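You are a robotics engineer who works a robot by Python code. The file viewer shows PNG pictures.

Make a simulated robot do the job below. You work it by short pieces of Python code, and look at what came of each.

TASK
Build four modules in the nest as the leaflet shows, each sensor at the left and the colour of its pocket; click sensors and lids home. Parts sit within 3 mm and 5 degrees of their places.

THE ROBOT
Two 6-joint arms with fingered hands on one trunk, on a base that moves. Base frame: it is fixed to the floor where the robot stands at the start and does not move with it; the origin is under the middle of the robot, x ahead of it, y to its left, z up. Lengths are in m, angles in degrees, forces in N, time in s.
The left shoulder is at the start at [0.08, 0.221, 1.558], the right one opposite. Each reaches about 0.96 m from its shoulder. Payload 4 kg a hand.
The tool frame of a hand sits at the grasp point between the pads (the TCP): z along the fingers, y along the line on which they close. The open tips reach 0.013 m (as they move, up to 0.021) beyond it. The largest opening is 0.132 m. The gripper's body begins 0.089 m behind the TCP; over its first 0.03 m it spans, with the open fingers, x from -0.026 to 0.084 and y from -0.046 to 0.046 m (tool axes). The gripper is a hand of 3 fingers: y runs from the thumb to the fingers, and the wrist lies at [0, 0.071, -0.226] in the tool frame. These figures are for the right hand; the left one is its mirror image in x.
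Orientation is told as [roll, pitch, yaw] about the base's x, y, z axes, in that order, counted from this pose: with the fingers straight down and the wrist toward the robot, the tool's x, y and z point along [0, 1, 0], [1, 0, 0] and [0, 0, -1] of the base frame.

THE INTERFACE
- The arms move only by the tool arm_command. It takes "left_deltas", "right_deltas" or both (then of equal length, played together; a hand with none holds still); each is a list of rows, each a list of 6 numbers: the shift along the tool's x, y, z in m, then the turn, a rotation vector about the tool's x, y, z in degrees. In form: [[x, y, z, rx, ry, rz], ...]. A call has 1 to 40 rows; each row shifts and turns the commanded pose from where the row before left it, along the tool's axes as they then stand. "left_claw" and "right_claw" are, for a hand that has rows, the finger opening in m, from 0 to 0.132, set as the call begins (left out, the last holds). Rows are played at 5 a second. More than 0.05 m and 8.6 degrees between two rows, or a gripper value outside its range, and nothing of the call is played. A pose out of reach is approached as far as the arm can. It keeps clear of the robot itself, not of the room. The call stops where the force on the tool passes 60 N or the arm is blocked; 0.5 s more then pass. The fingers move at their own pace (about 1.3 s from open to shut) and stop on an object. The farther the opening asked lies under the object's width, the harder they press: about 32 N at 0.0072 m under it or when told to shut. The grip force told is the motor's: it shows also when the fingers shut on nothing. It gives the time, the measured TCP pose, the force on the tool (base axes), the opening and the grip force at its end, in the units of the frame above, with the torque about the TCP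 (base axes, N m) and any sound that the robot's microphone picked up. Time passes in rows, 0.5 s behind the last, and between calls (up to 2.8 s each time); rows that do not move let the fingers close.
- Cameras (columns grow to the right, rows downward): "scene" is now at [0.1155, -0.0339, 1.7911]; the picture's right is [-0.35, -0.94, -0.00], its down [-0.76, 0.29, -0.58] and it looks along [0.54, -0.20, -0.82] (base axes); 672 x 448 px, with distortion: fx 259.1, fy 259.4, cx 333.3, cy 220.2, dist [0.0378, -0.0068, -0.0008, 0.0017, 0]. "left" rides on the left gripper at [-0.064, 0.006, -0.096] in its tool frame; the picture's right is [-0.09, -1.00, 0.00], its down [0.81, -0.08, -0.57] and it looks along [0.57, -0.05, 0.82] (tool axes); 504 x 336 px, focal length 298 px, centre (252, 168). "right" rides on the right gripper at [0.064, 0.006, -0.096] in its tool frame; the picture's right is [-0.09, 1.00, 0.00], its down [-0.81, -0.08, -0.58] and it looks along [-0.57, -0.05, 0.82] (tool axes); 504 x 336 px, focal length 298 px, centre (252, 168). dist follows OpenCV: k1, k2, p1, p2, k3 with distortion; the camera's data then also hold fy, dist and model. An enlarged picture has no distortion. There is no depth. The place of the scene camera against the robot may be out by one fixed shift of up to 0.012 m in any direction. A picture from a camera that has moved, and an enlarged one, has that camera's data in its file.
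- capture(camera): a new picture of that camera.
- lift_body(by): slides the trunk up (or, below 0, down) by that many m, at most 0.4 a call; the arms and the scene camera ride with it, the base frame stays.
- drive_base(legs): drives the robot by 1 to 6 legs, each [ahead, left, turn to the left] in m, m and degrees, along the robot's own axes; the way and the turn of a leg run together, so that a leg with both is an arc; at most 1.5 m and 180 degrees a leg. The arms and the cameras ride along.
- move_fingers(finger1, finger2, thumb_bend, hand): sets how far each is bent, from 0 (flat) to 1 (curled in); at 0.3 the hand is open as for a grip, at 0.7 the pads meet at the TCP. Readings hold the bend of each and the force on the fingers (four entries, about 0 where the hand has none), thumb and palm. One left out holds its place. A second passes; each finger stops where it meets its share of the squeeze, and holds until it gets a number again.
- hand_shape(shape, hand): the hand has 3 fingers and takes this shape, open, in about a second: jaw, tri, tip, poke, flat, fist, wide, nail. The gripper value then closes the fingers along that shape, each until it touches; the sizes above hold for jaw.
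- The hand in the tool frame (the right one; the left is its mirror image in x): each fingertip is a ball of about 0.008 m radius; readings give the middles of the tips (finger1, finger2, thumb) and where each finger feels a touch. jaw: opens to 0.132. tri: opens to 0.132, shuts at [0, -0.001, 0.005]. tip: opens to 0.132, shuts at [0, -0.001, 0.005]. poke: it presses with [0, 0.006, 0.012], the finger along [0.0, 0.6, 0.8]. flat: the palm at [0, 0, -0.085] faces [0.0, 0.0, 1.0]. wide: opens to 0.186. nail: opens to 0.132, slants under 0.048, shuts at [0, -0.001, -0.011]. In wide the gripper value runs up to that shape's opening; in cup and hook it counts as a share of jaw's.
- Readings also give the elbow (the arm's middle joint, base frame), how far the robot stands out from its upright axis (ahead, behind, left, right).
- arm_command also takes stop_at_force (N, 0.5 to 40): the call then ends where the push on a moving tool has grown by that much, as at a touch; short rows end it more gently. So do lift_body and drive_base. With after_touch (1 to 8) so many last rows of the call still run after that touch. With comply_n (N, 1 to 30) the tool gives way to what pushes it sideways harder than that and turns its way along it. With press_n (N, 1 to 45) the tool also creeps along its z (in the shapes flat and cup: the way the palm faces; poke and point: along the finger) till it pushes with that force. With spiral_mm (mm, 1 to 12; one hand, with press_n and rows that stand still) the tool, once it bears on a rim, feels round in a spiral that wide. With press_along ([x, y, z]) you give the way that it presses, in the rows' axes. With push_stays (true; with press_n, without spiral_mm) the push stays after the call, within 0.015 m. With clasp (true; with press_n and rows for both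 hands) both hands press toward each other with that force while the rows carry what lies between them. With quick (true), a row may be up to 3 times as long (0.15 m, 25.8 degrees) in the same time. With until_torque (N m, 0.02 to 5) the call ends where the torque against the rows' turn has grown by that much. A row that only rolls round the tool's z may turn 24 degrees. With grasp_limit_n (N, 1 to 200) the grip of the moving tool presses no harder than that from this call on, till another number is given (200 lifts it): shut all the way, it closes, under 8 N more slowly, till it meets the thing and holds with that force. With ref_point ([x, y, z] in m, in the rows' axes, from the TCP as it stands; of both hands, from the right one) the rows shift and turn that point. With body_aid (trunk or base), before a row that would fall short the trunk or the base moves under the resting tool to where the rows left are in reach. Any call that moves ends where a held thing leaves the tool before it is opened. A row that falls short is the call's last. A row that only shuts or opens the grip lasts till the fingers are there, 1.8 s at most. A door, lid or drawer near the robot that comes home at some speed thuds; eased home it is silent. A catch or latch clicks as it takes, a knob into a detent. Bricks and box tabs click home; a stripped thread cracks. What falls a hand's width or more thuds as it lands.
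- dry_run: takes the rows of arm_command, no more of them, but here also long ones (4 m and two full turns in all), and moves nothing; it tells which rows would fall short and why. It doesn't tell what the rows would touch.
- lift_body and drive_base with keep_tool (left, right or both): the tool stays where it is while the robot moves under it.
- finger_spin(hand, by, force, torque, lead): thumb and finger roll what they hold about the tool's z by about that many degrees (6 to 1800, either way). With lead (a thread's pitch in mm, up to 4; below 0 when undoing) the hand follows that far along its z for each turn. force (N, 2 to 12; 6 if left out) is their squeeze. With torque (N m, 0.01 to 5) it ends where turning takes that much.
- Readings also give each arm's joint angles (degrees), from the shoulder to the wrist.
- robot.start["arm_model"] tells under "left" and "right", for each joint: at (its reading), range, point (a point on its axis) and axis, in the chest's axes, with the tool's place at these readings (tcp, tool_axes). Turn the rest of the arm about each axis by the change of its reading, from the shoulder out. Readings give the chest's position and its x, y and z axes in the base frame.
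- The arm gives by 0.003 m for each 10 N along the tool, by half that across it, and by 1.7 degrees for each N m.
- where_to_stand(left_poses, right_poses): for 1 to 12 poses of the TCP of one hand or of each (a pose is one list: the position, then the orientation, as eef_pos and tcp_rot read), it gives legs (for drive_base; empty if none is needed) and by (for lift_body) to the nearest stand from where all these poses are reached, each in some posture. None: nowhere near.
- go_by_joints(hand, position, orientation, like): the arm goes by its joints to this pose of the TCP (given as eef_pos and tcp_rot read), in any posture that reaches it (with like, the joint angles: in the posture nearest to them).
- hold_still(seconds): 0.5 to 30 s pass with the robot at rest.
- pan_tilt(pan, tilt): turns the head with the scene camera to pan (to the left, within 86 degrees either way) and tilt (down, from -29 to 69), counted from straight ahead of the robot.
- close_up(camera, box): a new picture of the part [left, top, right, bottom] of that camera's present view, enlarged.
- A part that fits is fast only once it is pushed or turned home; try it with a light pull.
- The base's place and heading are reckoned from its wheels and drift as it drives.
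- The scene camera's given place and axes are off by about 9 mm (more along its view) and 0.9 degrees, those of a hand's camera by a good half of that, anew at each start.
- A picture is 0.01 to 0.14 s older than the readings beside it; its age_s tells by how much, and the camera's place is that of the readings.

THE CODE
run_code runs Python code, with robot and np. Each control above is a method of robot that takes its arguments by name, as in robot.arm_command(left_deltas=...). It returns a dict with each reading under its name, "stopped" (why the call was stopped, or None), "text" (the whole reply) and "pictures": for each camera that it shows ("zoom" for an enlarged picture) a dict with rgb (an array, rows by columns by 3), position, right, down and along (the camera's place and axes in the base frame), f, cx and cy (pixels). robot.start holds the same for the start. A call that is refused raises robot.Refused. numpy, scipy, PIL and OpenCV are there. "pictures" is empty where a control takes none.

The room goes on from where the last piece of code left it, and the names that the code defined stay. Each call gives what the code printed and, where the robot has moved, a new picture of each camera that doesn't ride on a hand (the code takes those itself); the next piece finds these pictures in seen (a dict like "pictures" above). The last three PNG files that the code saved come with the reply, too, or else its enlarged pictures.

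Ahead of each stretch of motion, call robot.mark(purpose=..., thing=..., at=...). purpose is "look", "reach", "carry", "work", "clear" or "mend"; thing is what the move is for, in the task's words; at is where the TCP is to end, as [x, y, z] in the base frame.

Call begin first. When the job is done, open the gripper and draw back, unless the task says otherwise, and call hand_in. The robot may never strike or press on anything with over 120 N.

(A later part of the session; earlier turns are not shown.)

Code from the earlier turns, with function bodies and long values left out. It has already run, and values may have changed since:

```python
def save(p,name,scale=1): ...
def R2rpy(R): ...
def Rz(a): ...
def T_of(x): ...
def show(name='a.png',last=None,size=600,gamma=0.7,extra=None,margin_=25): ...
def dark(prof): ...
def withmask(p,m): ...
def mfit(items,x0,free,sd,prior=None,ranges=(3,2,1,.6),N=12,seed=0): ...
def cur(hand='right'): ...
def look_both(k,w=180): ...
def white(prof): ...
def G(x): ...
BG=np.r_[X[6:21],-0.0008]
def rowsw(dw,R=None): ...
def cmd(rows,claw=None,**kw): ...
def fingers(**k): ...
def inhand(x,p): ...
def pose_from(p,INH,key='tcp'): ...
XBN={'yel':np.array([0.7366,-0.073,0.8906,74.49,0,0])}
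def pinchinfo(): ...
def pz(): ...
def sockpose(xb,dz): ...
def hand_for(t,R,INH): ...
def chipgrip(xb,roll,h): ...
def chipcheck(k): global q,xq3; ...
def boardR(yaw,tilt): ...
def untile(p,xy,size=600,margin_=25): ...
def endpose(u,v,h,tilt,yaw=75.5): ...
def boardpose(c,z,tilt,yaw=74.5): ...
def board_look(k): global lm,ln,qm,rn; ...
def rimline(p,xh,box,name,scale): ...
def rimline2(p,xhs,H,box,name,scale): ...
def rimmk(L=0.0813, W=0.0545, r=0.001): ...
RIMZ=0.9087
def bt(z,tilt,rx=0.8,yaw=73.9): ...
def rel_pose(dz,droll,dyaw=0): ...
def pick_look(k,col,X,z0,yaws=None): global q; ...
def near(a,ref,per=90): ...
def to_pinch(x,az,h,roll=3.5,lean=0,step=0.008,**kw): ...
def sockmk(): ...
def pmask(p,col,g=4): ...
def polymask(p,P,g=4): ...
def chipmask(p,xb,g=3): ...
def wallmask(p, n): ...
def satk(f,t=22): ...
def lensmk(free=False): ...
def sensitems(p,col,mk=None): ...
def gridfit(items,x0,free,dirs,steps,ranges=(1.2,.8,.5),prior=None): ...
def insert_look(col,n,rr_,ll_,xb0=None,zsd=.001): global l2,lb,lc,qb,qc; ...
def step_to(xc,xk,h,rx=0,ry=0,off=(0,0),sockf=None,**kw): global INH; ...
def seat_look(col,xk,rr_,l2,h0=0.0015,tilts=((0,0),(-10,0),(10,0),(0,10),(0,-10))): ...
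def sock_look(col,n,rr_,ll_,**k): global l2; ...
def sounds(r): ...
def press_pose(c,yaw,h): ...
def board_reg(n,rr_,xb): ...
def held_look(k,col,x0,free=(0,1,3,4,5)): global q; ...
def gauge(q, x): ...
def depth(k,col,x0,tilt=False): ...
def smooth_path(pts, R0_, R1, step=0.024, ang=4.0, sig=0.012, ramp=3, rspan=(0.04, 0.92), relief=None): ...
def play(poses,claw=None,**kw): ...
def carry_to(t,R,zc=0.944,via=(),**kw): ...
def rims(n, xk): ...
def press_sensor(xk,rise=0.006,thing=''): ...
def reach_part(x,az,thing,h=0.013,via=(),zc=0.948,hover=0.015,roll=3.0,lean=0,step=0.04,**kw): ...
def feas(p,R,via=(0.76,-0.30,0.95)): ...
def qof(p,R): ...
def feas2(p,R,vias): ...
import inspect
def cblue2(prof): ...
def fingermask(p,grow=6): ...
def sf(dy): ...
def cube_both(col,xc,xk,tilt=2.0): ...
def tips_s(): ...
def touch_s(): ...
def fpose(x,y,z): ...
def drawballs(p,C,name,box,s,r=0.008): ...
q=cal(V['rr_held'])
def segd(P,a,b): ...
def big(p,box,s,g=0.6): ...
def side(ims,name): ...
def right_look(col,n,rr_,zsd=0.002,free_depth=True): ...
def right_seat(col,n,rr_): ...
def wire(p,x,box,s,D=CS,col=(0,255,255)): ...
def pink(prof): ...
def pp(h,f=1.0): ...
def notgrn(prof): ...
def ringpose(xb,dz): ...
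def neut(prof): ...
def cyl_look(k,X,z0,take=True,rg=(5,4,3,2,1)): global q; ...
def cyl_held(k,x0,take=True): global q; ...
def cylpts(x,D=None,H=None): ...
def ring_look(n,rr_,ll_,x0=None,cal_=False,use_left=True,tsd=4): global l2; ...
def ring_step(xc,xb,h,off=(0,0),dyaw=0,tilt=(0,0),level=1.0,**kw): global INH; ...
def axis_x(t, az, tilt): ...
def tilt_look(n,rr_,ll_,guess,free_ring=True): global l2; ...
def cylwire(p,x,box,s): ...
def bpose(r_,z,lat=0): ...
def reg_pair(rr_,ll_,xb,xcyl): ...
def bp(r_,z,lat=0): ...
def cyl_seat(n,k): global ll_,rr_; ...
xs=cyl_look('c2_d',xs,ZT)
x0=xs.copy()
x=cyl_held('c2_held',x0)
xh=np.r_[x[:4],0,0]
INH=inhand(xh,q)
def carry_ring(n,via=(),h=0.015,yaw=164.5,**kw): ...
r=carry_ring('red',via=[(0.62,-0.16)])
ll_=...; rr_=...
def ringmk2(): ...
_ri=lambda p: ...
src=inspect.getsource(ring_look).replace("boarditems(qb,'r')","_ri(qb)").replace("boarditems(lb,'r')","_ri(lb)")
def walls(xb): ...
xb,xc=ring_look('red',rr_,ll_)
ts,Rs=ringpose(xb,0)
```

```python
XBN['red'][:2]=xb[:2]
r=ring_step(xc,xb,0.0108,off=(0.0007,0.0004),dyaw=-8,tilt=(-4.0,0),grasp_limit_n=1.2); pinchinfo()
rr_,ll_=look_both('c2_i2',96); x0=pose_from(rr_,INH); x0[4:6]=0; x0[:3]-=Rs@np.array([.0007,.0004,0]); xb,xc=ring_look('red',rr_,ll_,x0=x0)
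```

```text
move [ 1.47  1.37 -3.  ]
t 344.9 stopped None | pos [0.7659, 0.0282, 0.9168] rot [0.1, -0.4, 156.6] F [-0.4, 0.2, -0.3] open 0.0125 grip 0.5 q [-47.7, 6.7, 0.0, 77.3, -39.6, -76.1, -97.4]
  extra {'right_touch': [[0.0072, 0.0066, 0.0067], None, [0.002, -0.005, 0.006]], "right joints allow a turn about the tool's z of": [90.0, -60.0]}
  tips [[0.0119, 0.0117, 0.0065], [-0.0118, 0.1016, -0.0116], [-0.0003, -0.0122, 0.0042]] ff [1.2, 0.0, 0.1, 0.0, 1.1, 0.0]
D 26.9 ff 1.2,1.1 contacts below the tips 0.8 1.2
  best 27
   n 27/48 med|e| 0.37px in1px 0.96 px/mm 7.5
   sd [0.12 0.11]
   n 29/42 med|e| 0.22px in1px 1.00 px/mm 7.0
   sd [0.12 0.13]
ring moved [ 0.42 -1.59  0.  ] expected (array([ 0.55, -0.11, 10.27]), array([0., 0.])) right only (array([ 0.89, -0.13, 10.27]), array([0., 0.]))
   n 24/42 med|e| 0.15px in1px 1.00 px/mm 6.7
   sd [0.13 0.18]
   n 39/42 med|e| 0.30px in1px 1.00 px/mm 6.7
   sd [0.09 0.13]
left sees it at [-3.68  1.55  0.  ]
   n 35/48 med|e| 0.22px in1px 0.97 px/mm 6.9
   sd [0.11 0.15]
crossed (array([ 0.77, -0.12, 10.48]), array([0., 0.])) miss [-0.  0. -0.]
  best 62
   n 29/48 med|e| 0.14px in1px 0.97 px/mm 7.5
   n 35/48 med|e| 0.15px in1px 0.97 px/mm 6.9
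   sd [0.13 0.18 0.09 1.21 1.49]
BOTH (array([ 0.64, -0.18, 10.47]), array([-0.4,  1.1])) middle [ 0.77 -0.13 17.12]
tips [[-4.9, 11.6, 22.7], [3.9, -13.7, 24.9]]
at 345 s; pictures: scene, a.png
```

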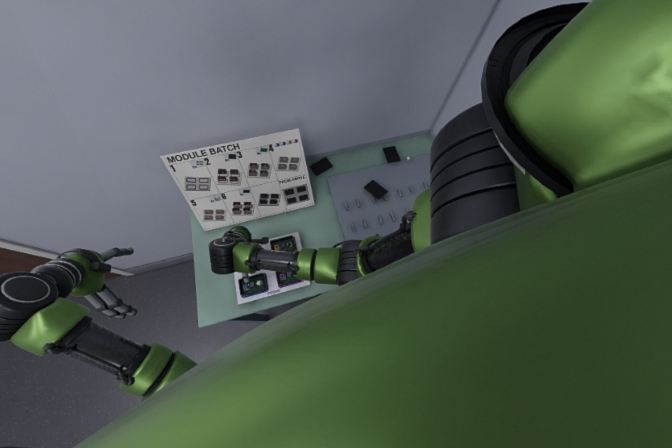

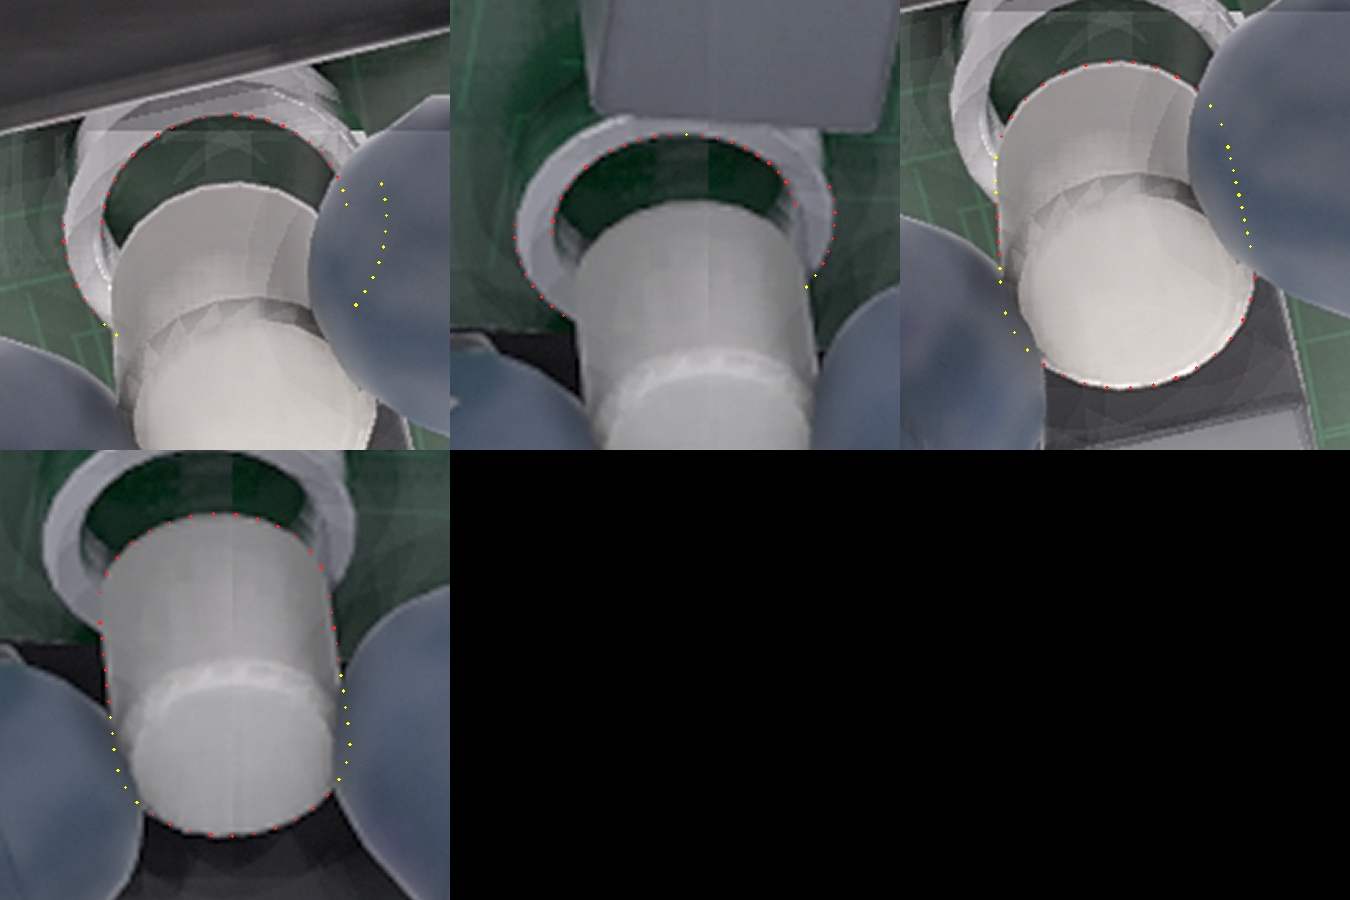

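```python
def ring_nudge(n,k,dx,dy,dz=0):
    global rr_,ll_,xb,xc,INH
    XBN[n][:2]=xb[:2]; INH=inhand(xc,rr_); Rs=Rz(xb[3])
    r=cmd(rowsw([Rs@np.array([dx,dy,dz])/1000])); pinchinfo()
    rr_,ll_=look_both(k,96); xb,xc=ring_look(n,rr_,ll_)
ring_nudge('red','c2_i3',-0.75,0.08)
```

```text
t 345.4 stopped None | pos [0.7671, 0.028, 0.9175] rot [0.1, -0.4, 156.6] F [-0.7, 0.2, 0.1] open 0.0125 grip 1.6 q [-47.6, 6.6, 0.0, 77.5, -39.5, -76.1, -97.6]
  extra {'right_touch': [[0.0067, 0.0072, 0.006], None, [0.0014, -0.0051, 0.006]], "right joints allow a turn about the tool's z of": [90.0, -60.0]}
  tips [[0.0119, 0.0117, 0.0065], [-0.0118, 0.1016, -0.0116], [-0.0001, -0.0134, 0.0046]] ff [1.0, 0.0, 0.1, 0.0, 1.2, 0.1]
D 27.9 ff 1.0,1.2 contacts below the tips -0.1 0.8
  best 27
   n 28/48 med|e| 0.24px in1px 0.96 px/mm 7.5
   sd [0.12 0.11]
   n 28/42 med|e| 0.14px in1px 0.96 px/mm 6.9
   sd [0.12 0.13]
ring moved [-0.48  2.88  0.  ] expected (array([-0.61, -0.21, 11.31]), array([-0.3,  1. ])) right only (array([-0.62, -0.17, 11.31]), array([-0.3,  1. ]))
   n 39/42 med|e| 0.24px in1px 1.00 px/mm 6.7
   sd [0.1  0.15]
   n 39/42 med|e| 0.21px in1px 0.95 px/mm 6.7
   sd [0.08 0.13]
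left sees it at [-3.24 -1.28  0.  ]
   n 35/48 med|e| 0.23px in1px 0.97 px/mm 6.9
   sd [0.11 0.15]
crossed (array([-0.31, -0.2 , 10.77]), array([-0.3,  1. ])) miss [ 0.01 -0.1   0.01]
  best 63
   n 28/48 med|e| 0.16px in1px 1.00 px/mm 7.5
   n 35/48 med|e| 0.14px in1px 1.00 px/mm 6.9
   sd [0.13 0.18 0.09 1.2  1.5 ]
BOTH (array([-0.46, -0.06, 10.77]), array([0.6, 2.5])) middle [-0.17 -0.13 17.41]
tips [[-6.1, 11.6, 23.6], [2.3, -14.9, 25.3]]
at 345 s; pictures: scene, a.png
```

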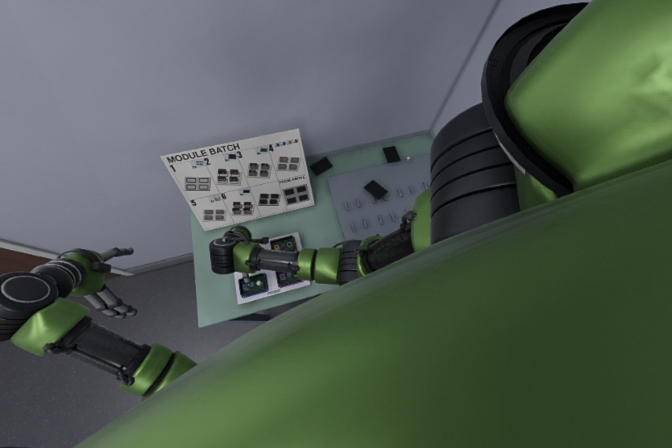

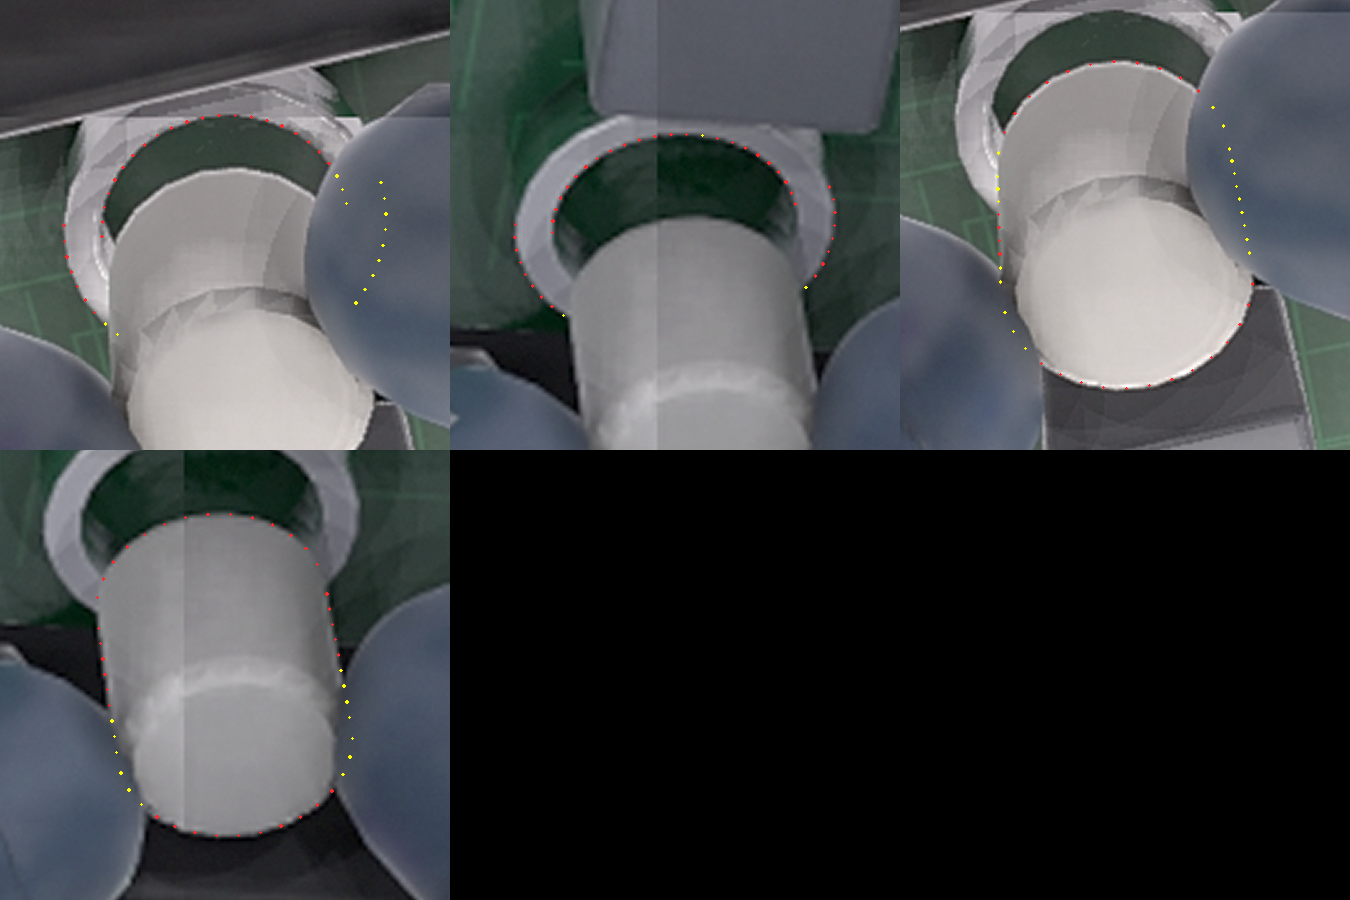

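```python
ring_nudge('red','c2_i4',0.3,0.03,-0.2)
```

```text
t 345.9 stopped None | pos [0.7668, 0.0282, 0.917] rot [0.1, -0.4, 156.6] F [-0.4, -0.3, -0.1] open 0.0125 grip 1.3 q [-47.7, 6.6, 0.0, 77.4, -39.5, -76.1, -97.5]
  extra {'right_touch': [[0.0065, 0.0074, 0.0059], None, [0.0017, -0.0046, 0.0053]], "right joints allow a turn about the tool's z of": [90.0, -60.0]}
  tips [[0.0119, 0.0117, 0.0065], [-0.0118, 0.1016, -0.0116], [-0.0001, -0.0134, 0.0046]] ff [1.0, 0.0, 0.1, 0.1, 1.2, 0.0]
D 27.9 ff 1.0,1.2 contacts below the tips -0.2 0.1
  best 27
   n 29/48 med|e| 0.15px in1px 0.93 px/mm 7.5
   sd [0.12 0.1 ]
   n 29/42 med|e| 0.24px in1px 1.00 px/mm 6.9
   sd [0.12 0.14]
ring moved [0.11 0.12 0.  ] expected (array([-0.48,  0.26, 10.27]), array([0.6, 2.5])) right only (array([-0.48,  0.22, 10.27]), array([0.6, 2.5]))
   n 35/42 med|e| 0.22px in1px 0.94 px/mm 6.7
   sd [0.11 0.16]
   n 40/42 med|e| 0.16px in1px 1.00 px/mm 6.7
   sd [0.08 0.12]
left sees it at [-3.32 -1.49  0.  ]
   n 34/48 med|e| 0.18px in1px 1.00 px/mm 6.9
   sd [0.11 0.15]
crossed (array([-0.54,  0.23, 10.39]), array([0.6, 2.5])) miss [ 0.   -0.03  0.  ]
  best 61
   n 29/48 med|e| 0.16px in1px 0.93 px/mm 7.5
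   n 34/48 med|e| 0.21px in1px 1.00 px/mm 6.9
   sd [0.13 0.18 0.09 1.19 1.5 ]
BOTH (array([-0.56,  0.24, 10.38]), array([0.6, 2.7])) middle [-0.25  0.18 17.03]
tips [[-6.2, 11.9, 23.1], [2.3, -14.6, 24.8]]
at 346 s; pictures: scene, a.png
```

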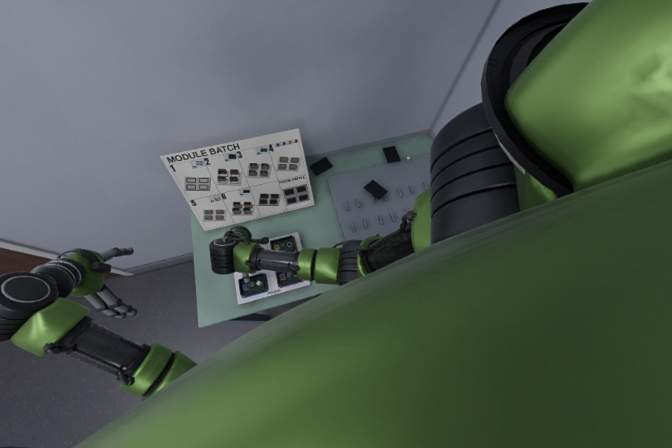

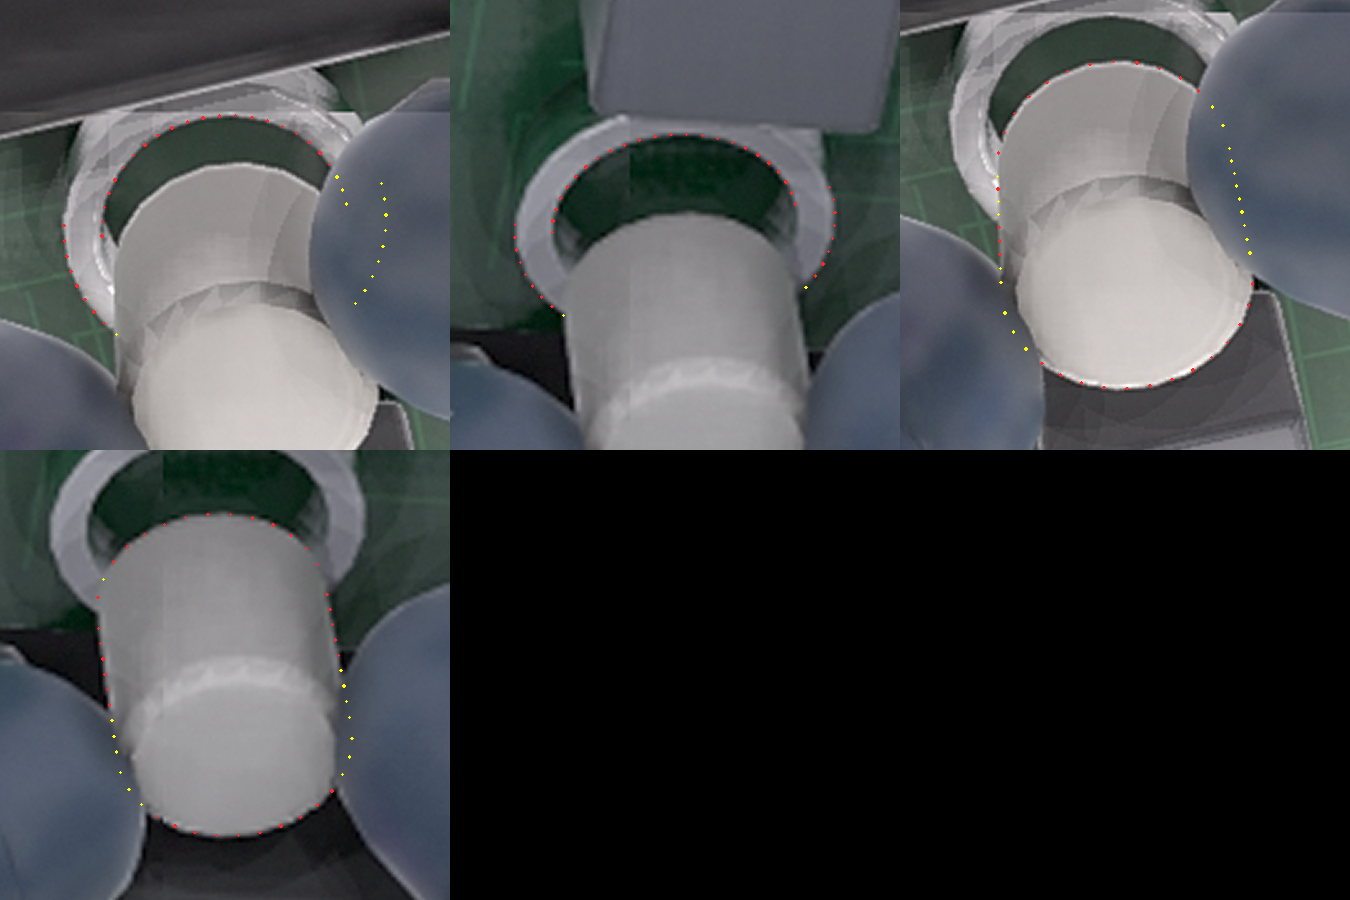

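```python
ring_nudge('red','c2_i5',0.55,-0.33,0)
```

```text
t 346.2 stopped None | pos [0.7664, 0.029, 0.917] rot [0.1, -0.4, 156.6] F [0.0, -0.3, 0.3] open 0.0125 grip 1.8 q [-47.7, 6.6, 0.0, 77.4, -39.5, -76.1, -97.4]
  extra {'right_touch': [[0.0062, 0.0068, 0.0064], None, [0.0018, -0.0048, 0.0059]], "right joints allow a turn about the tool's z of": [90.0, -60.0]}
  tips [[0.0119, 0.0117, 0.0065], [-0.0118, 0.1016, -0.0116], [-0.0001, -0.0134, 0.0046]] ff [1.1, 0.0, 0.0, 0.0, 1.1, 0.0]
D 27.9 ff 1.1,1.1 contacts below the tips 0.4 0.7
  best 27
   n 28/48 med|e| 0.15px in1px 0.96 px/mm 7.5
   sd [0.12 0.1 ]
   n 30/42 med|e| 0.21px in1px 0.97 px/mm 6.9
   sd [0.12 0.13]
ring moved [-0.04 -0.24  0.  ] expected (array([-0.42,  0.52, 10.39]), array([0.6, 2.7])) right only (array([-0.42,  0.5 , 10.39]), array([0.6, 2.7]))
   n 35/42 med|e| 0.18px in1px 0.97 px/mm 6.7
   sd [0.11 0.15]
   n 39/42 med|e| 0.18px in1px 0.95 px/mm 6.7
   sd [0.08 0.13]
left sees it at [-3.3  -1.22  0.  ]
   n 35/48 med|e| 0.15px in1px 1.00 px/mm 6.9
   sd [0.11 0.15]
crossed (array([-0.34,  0.5 , 10.24]), array([0.6, 2.7])) miss [-0.    0.01 -0.  ]
  best 62
   n 28/48 med|e| 0.14px in1px 0.96 px/mm 7.5
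   n 35/48 med|e| 0.15px in1px 1.00 px/mm 6.9
   sd [0.13 0.18 0.09 1.17 1.51]
BOTH (array([-0.36,  0.48, 10.25]), array([0.5, 2.9])) middle [-0.02  0.42 16.89]
tips [[-6.0, 12.2, 23.1], [2.4, -14.4, 24.8]]
at 346 s; pictures: scene, a.png
```

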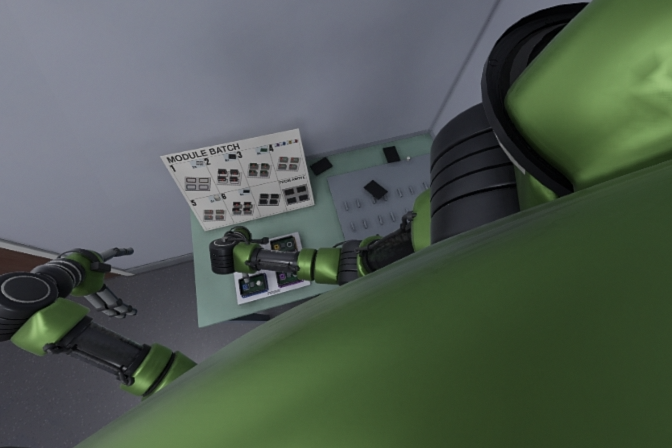

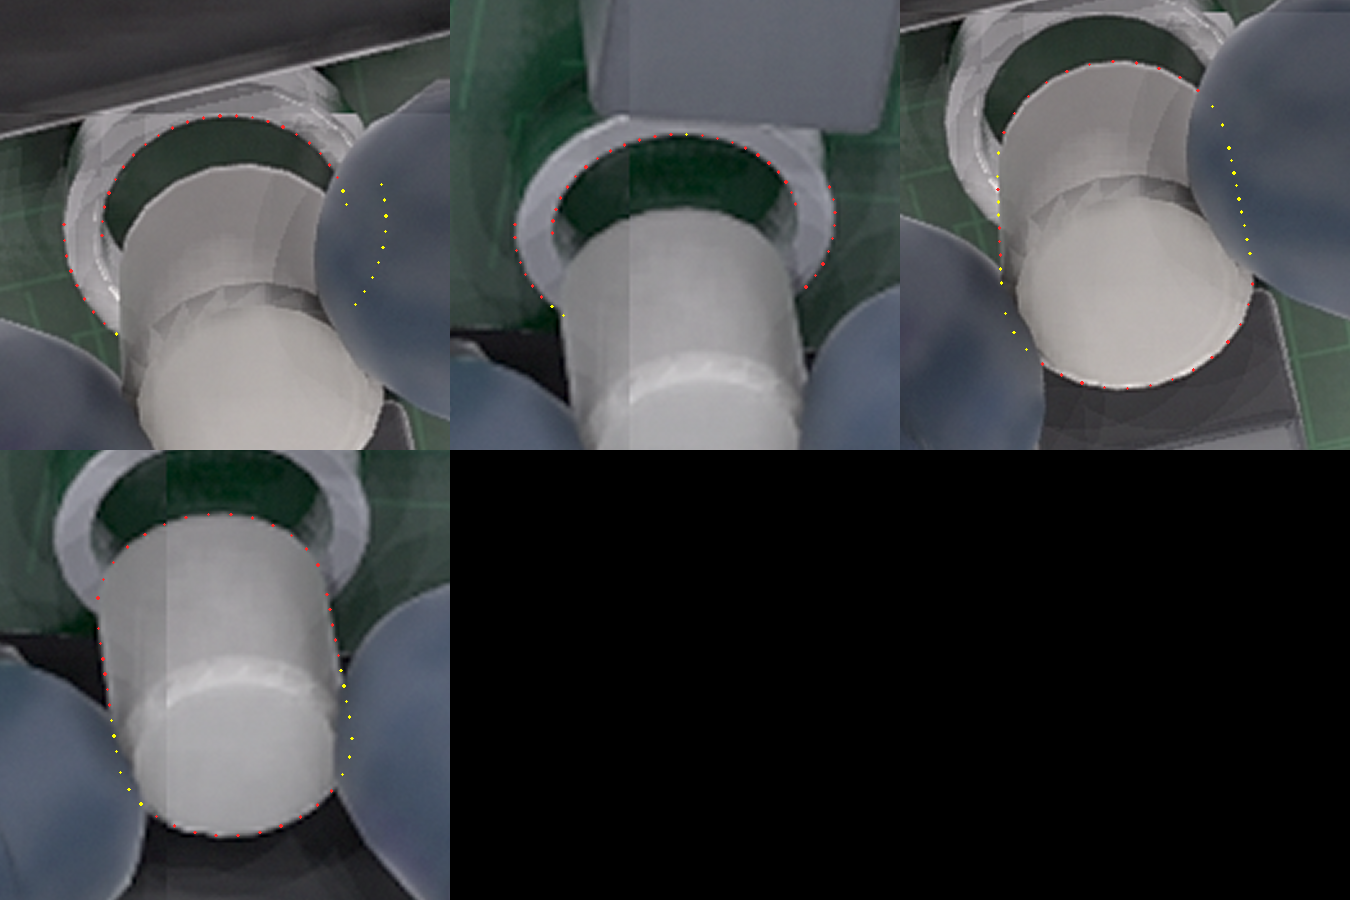

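```python
ring_nudge('red','c2_i6',0.4,-0.65,0.1)
```

```text
t 346.7 stopped None | pos [0.7678, 0.0296, 0.9183] rot [0.1, -0.4, 156.6] F [-0.5, -1.1, -0.1] open 0.0125 grip 1.2 q [-47.6, 6.8, 0.0, 77.3, -39.5, -76.1, -97.5]
  extra {'right_touch': [[0.0071, 0.0072, 0.0063], None, [0.0012, -0.0053, 0.0064]], "right joints allow a turn about the tool's z of": [90.0, -60.0]}
  tips [[0.0119, 0.0117, 0.0065], [-0.0118, 0.1016, -0.0116], [-0.0001, -0.0134, 0.0046]] ff [1.0, 0.0, 0.1, 0.1, 1.1, 0.0]
D 27.9 ff 1.0,1.1 contacts below the tips 0.2 1.3
  best 28
   n 31/48 med|e| 0.20px in1px 0.90 px/mm 7.5
   sd [0.11 0.1 ]
   n 29/42 med|e| 0.12px in1px 1.00 px/mm 6.9
   sd [0.12 0.13]
ring moved [-0.73 -0.58  0.  ] expected (array([ 0.64, -0.44, 11.2 ]), array([0.5, 2.9])) right only (array([ 0.64, -0.46, 11.2 ]), array([0.5, 2.9]))
   n 38/42 med|e| 0.21px in1px 1.00 px/mm 6.7
   sd [0.1  0.15]
   n 39/42 med|e| 0.21px in1px 0.97 px/mm 6.7
   sd [0.08 0.13]
left sees it at [-2.53 -0.6   0.  ]
   n 35/48 med|e| 0.15px in1px 1.00 px/mm 6.9
   sd [0.11 0.15]
crossed (array([ 0.76, -0.47, 11.  ]), array([0.5, 2.9])) miss [ 0.01 -0.07  0.01]
  best 63
   n 29/48 med|e| 0.18px in1px 0.97 px/mm 7.5
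   n 35/48 med|e| 0.18px in1px 1.00 px/mm 6.9
   sd [0.13 0.18 0.09 1.21 1.55]
BOTH (array([ 0.71, -0.4 , 11.  ]), array([0.8, 3.4])) middle [ 1.1  -0.49 17.64]
tips [[-5.0, 11.2, 24.0], [3.4, -15.3, 25.7]]
at 347 s; pictures: scene, a.png
```

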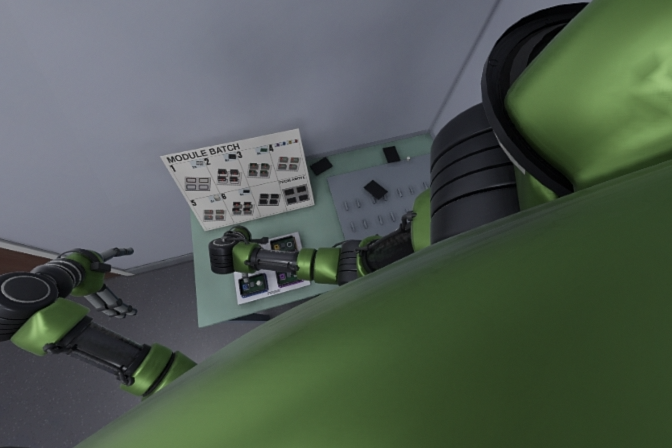

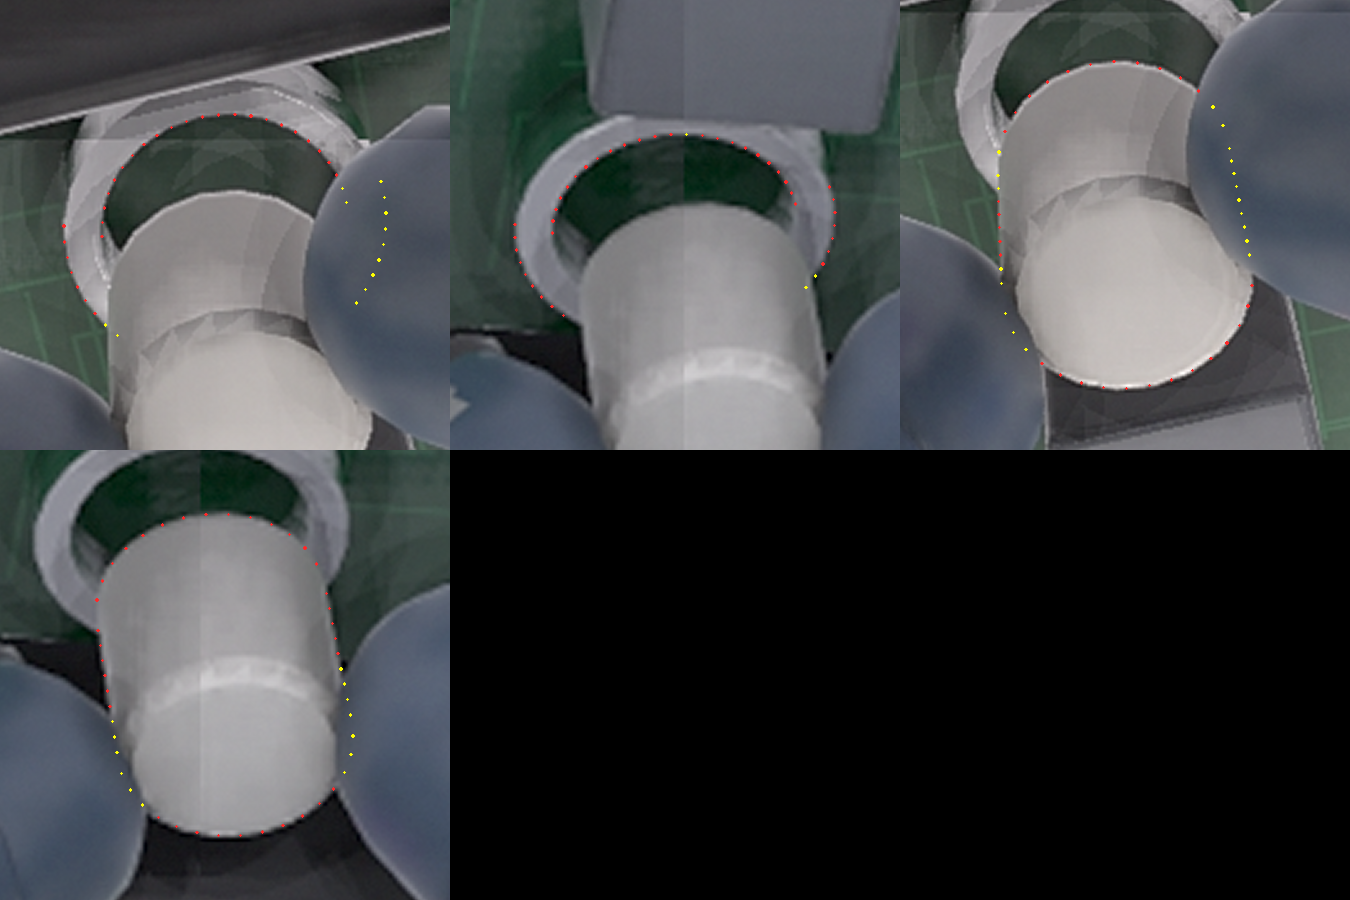

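```python
def ring_nudge(n,k,dx,dy,dz=0,tail=2):
    global rr_,ll_,xb,xc,INH
    XBN[n][:2]=xb[:2]; INH=inhand(xc,rr_); Rs=Rz(xb[3])
    r=cmd(rowsw([Rs@np.array([dx,dy,dz])/1000])+[[0.]*6]*tail); pinchinfo()
    rr_,ll_=look_both(k,96); xb,xc=ring_look(n,rr_,ll_)
ring_nudge('red','c2_i7',-0.8,0.3,-0.2)
```

```text
t 347.3 stopped None | pos [0.7673, 0.0277, 0.9175] rot [0.1, -0.4, 156.6] F [0.3, 1.4, -0.1] open 0.0125 grip 0.8 q [-47.6, 6.7, 0.0, 77.3, -39.5, -76.0, -97.5]
  extra {'left_mean force': [0.0, 0.02, 0.01], 'right_mean force': [-0.14, 0.1, 0.47], 'right_touch': [[0.0058, 0.0076, 0.0055], None, [0.0029, -0.0053, 0.0061]], "right joints allow a turn about the tool's z of": [90.0, -60.0]}
  tips [[0.0119, 0.0117, 0.0065], [-0.0118, 0.1016, -0.0116], [-0.0001, -0.0134, 0.0046]] ff [1.1, 0.0, 0.1, 0.1, 1.0, 0.1]
D 27.9 ff 1.1,1.0 contacts below the tips -0.6 0.9
  best 29
   n 30/48 med|e| 0.15px in1px 0.93 px/mm 7.5
   sd [0.11 0.1 ]
   n 26/42 med|e| 0.26px in1px 0.96 px/mm 7.0
   sd [0.13 0.14]
ring moved [ 0.01 -1.02  0.  ] expected (array([ 0.02, -0.63,  9.92]), array([0.9, 3.4])) right only (array([ 0.01, -0.67,  9.92]), array([0.9, 3.4]))
   n 33/42 med|e| 0.21px in1px 1.00 px/mm 6.7
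   sd [0.12 0.16]
   n 39/42 med|e| 0.25px in1px 1.00 px/mm 6.7
   sd [0.09 0.13]
left sees it at [-2.52  0.39  0.  ]
   n 35/48 med|e| 0.18px in1px 1.00 px/mm 6.9
   sd [0.11 0.15]
crossed (array([-0.22, -0.65, 10.32]), array([0.9, 3.4])) miss [ 0.01 -0.08  0.01]
  best 63
   n 29/48 med|e| 0.16px in1px 0.93 px/mm 7.5
   n 35/48 med|e| 0.12px in1px 1.00 px/mm 6.9
   sd [0.13 0.18 0.09 1.19 1.53]
BOTH (array([-0.16, -0.59, 10.31]), array([1. , 2.9])) middle [ 0.18 -0.7  16.95]
tips [[-5.7, 11.0, 23.0], [2.7, -15.6, 24.6]]
at 347 s; pictures: scene, a.png
```

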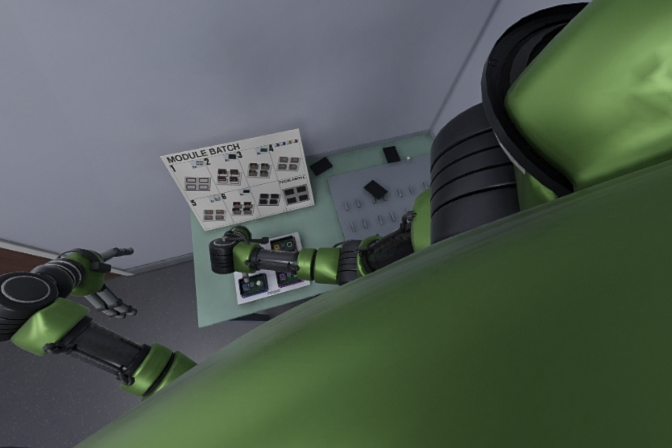

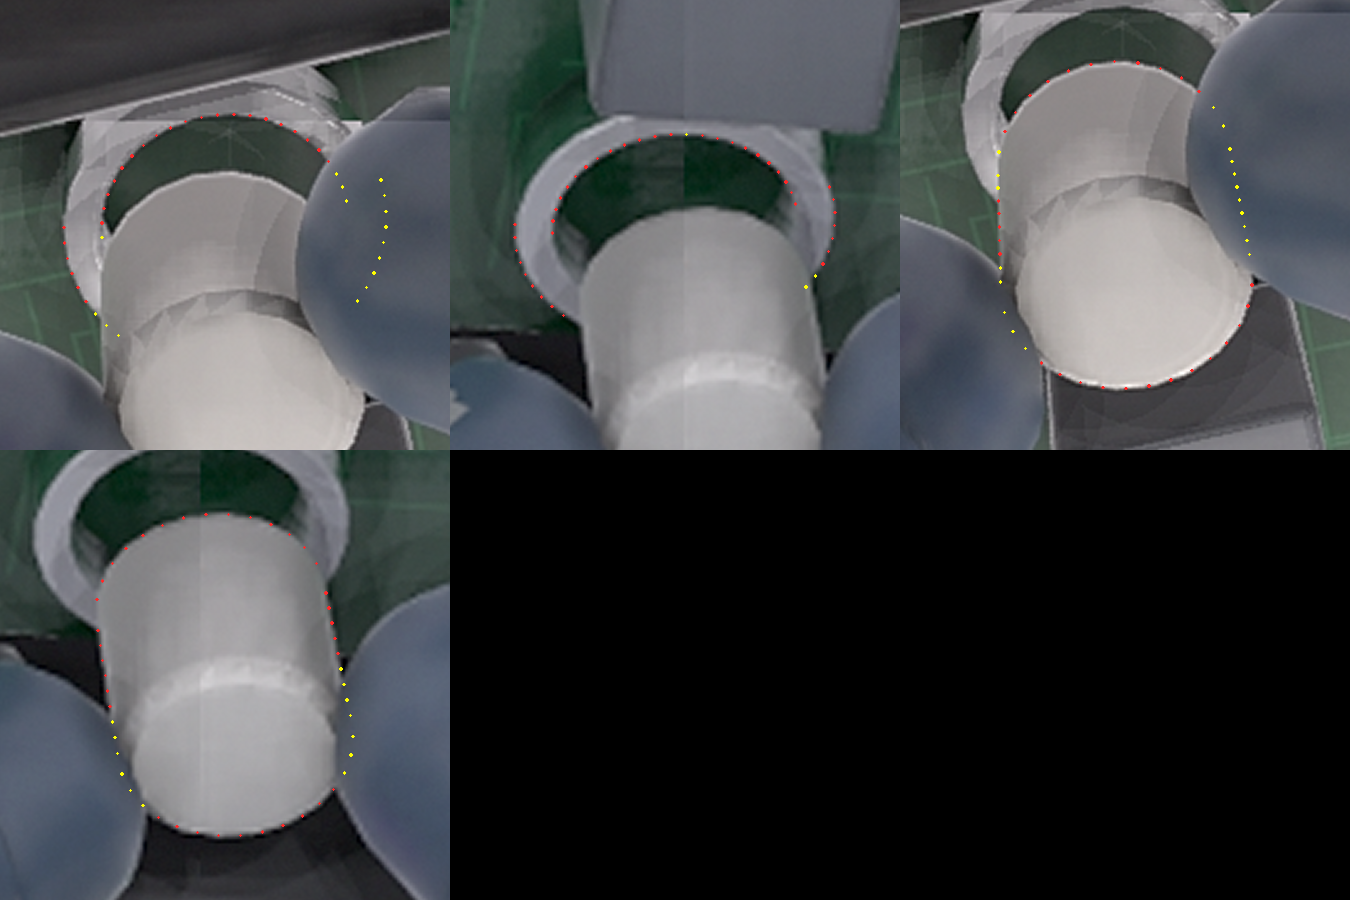

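```python
ring_nudge('red','c2_i8',0.05,0.3,0)
```

```text
t 348.0 stopped None | pos [0.7672, 0.0278, 0.9175] rot [0.1, -0.4, 156.6] F [0.0, -0.6, 0.0] open 0.0125 grip 0.5 q [-47.6, 6.7, 0.0, 77.3, -39.5, -76.0, -97.5]
  extra {'left_mean force': [-0.25, -0.31, -0.32], 'right_mean force': [0.19, -0.21, -0.38], 'right_touch': [[0.007, 0.007, 0.0061], None, [0.0019, -0.0046, 0.0057]], "right joints allow a turn about the tool's z of": [90.0, -60.0]}
  tips [[0.0119, 0.0117, 0.0065], [-0.0118, 0.1016, -0.0116], [-0.0001, -0.0134, 0.0046]] ff [0.9, 0.1, 0.0, 0.0, 1.0, 0.1]
D 27.9 ff 0.9,1.0 contacts below the tips 0.0 0.5
  best 27
   n 30/48 med|e| 0.12px in1px 0.90 px/mm 7.5
   sd [0.11 0.1 ]
   n 26/42 med|e| 0.20px in1px 0.96 px/mm 7.0
   sd [0.13 0.14]
ring moved [-0.06  0.05  0.  ] expected (array([-0.14, -0.54, 10.2 ]), array([1. , 2.9])) right only (array([-0.14, -0.59, 10.2 ]), array([1. , 2.9]))
   n 35/42 med|e| 0.22px in1px 1.00 px/mm 6.7
   sd [0.11 0.16]
   n 39/42 med|e| 0.25px in1px 1.00 px/mm 6.7
   sd [0.08 0.13]
left sees it at [-2.52  0.35  0.  ]
   n 35/48 med|e| 0.16px in1px 1.00 px/mm 6.9
   sd [0.11 0.15]
crossed (array([-0.17, -0.59, 10.26]), array([1. , 2.9])) miss [ 0.01 -0.08  0.01]
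  best 62
   n 29/48 med|e| 0.13px in1px 0.93 px/mm 7.5
   n 35/48 med|e| 0.20px in1px 1.00 px/mm 6.9
   sd [0.13 0.18 0.09 1.21 1.53]
BOTH (array([-0.15, -0.53, 10.26]), array([1. , 2.7])) middle [ 0.16 -0.65 16.9 ]
tips [[-5.7, 11.0, 22.9], [2.7, -15.5, 24.5]]
at 348 s; pictures: scene, a.png
```

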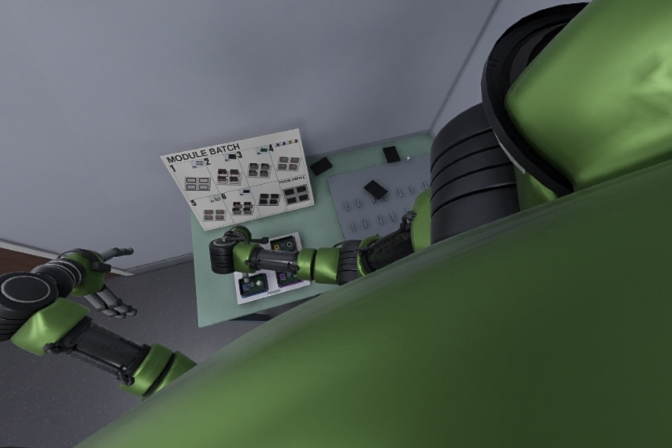

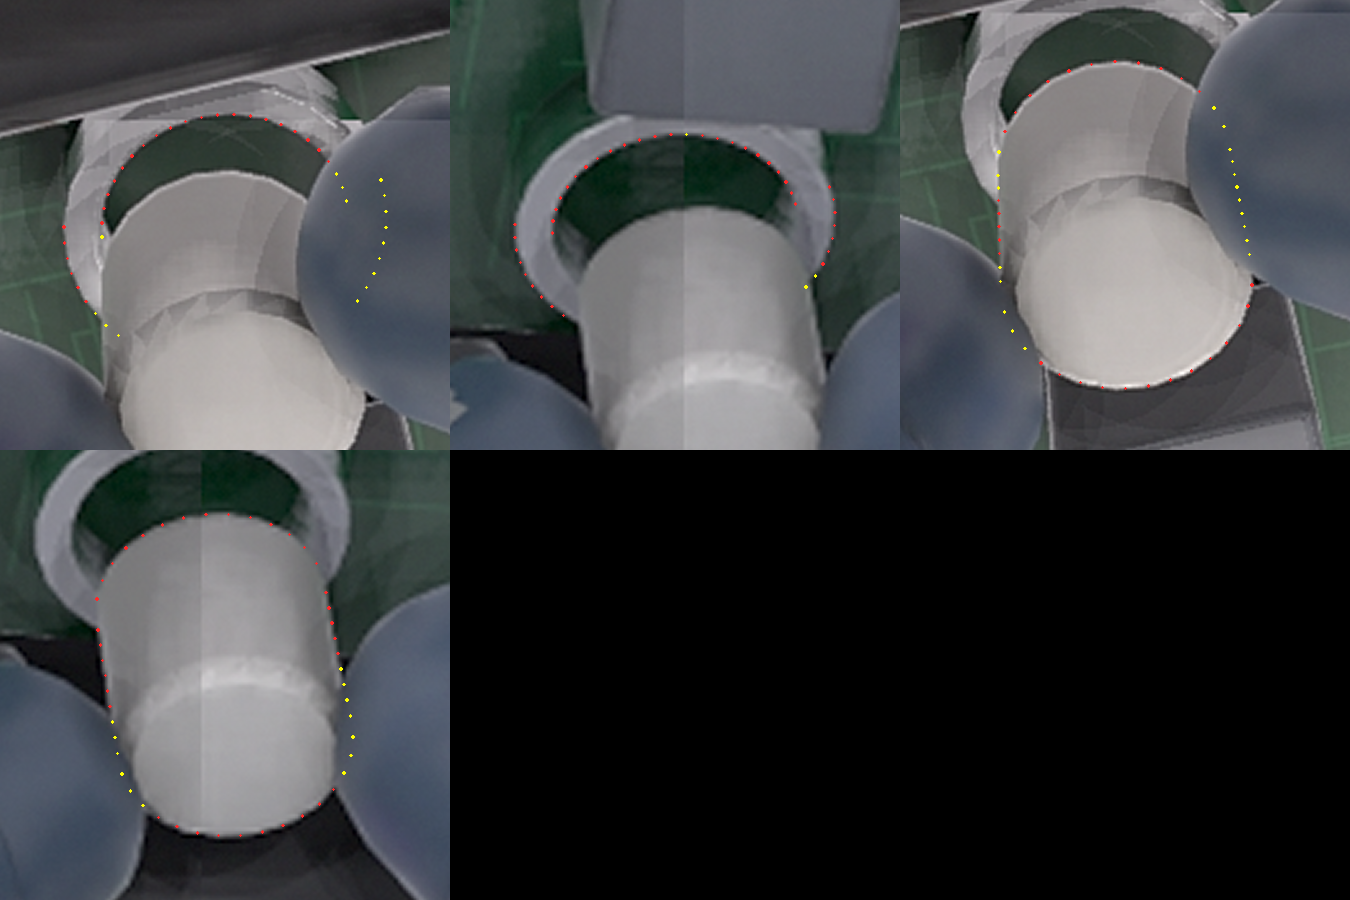

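```python
ring_nudge('red','c2_i9',0.05,0.22,0,tail=1)
```

```text
t 348.6 stopped None | pos [0.7669, 0.0269, 0.9173] rot [0.1, -0.4, 156.6] F [0.4, -0.1, 0.7] open 0.0125 grip 1.0 q [-47.6, 6.5, 0.0, 77.5, -39.5, -76.1, -97.5]
  extra {'right_touch': [[0.0066, 0.0075, 0.0068], None, [0.0015, -0.0042, 0.006]], "right joints allow a turn about the tool's z of": [90.0, -60.0]}
  tips [[0.0119, 0.0117, 0.0065], [-0.0118, 0.1016, -0.0116], [-0.0001, -0.0134, 0.0046]] ff [1.0, 0.0, 0.1, 0.1, 1.1, 0.0]
D 27.9 ff 1.0,1.1 contacts below the tips 0.7 0.8
  best 27
   n 28/48 med|e| 0.14px in1px 0.96 px/mm 7.5
   sd [0.12 0.1 ]
   n 28/42 med|e| 0.29px in1px 0.96 px/mm 6.9
   sd [0.13 0.13]
ring moved [1.78 1.1  0.  ] expected (array([-0.72,  0.25, 10.27]), array([0.9, 2.7])) right only (array([-0.71,  0.21, 10.27]), array([0.9, 2.7]))
   n 39/42 med|e| 0.19px in1px 1.00 px/mm 6.7
   sd [0.1  0.15]
   n 40/42 med|e| 0.21px in1px 1.00 px/mm 6.7
   sd [0.08 0.12]
left sees it at [-4.33 -0.73  0.  ]
   n 35/48 med|e| 0.14px in1px 1.00 px/mm 6.9
   sd [0.11 0.15]
crossed (array([-0.84,  0.23, 10.51]), array([0.9, 2.7])) miss [ 0.01 -0.05  0.01]
  best 62
   n 28/48 med|e| 0.11px in1px 0.96 px/mm 7.5
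   n 35/48 med|e| 0.17px in1px 1.00 px/mm 6.9
   sd [0.13 0.18 0.09 1.21 1.49]
BOTH (array([-0.8 ,  0.24, 10.5 ]), array([0.8, 2.2])) middle [-0.54  0.15 17.14]
tips [[-6.3, 11.8, 22.9], [2.2, -14.7, 24.5]]
at 349 s; pictures: scene, a.png
```

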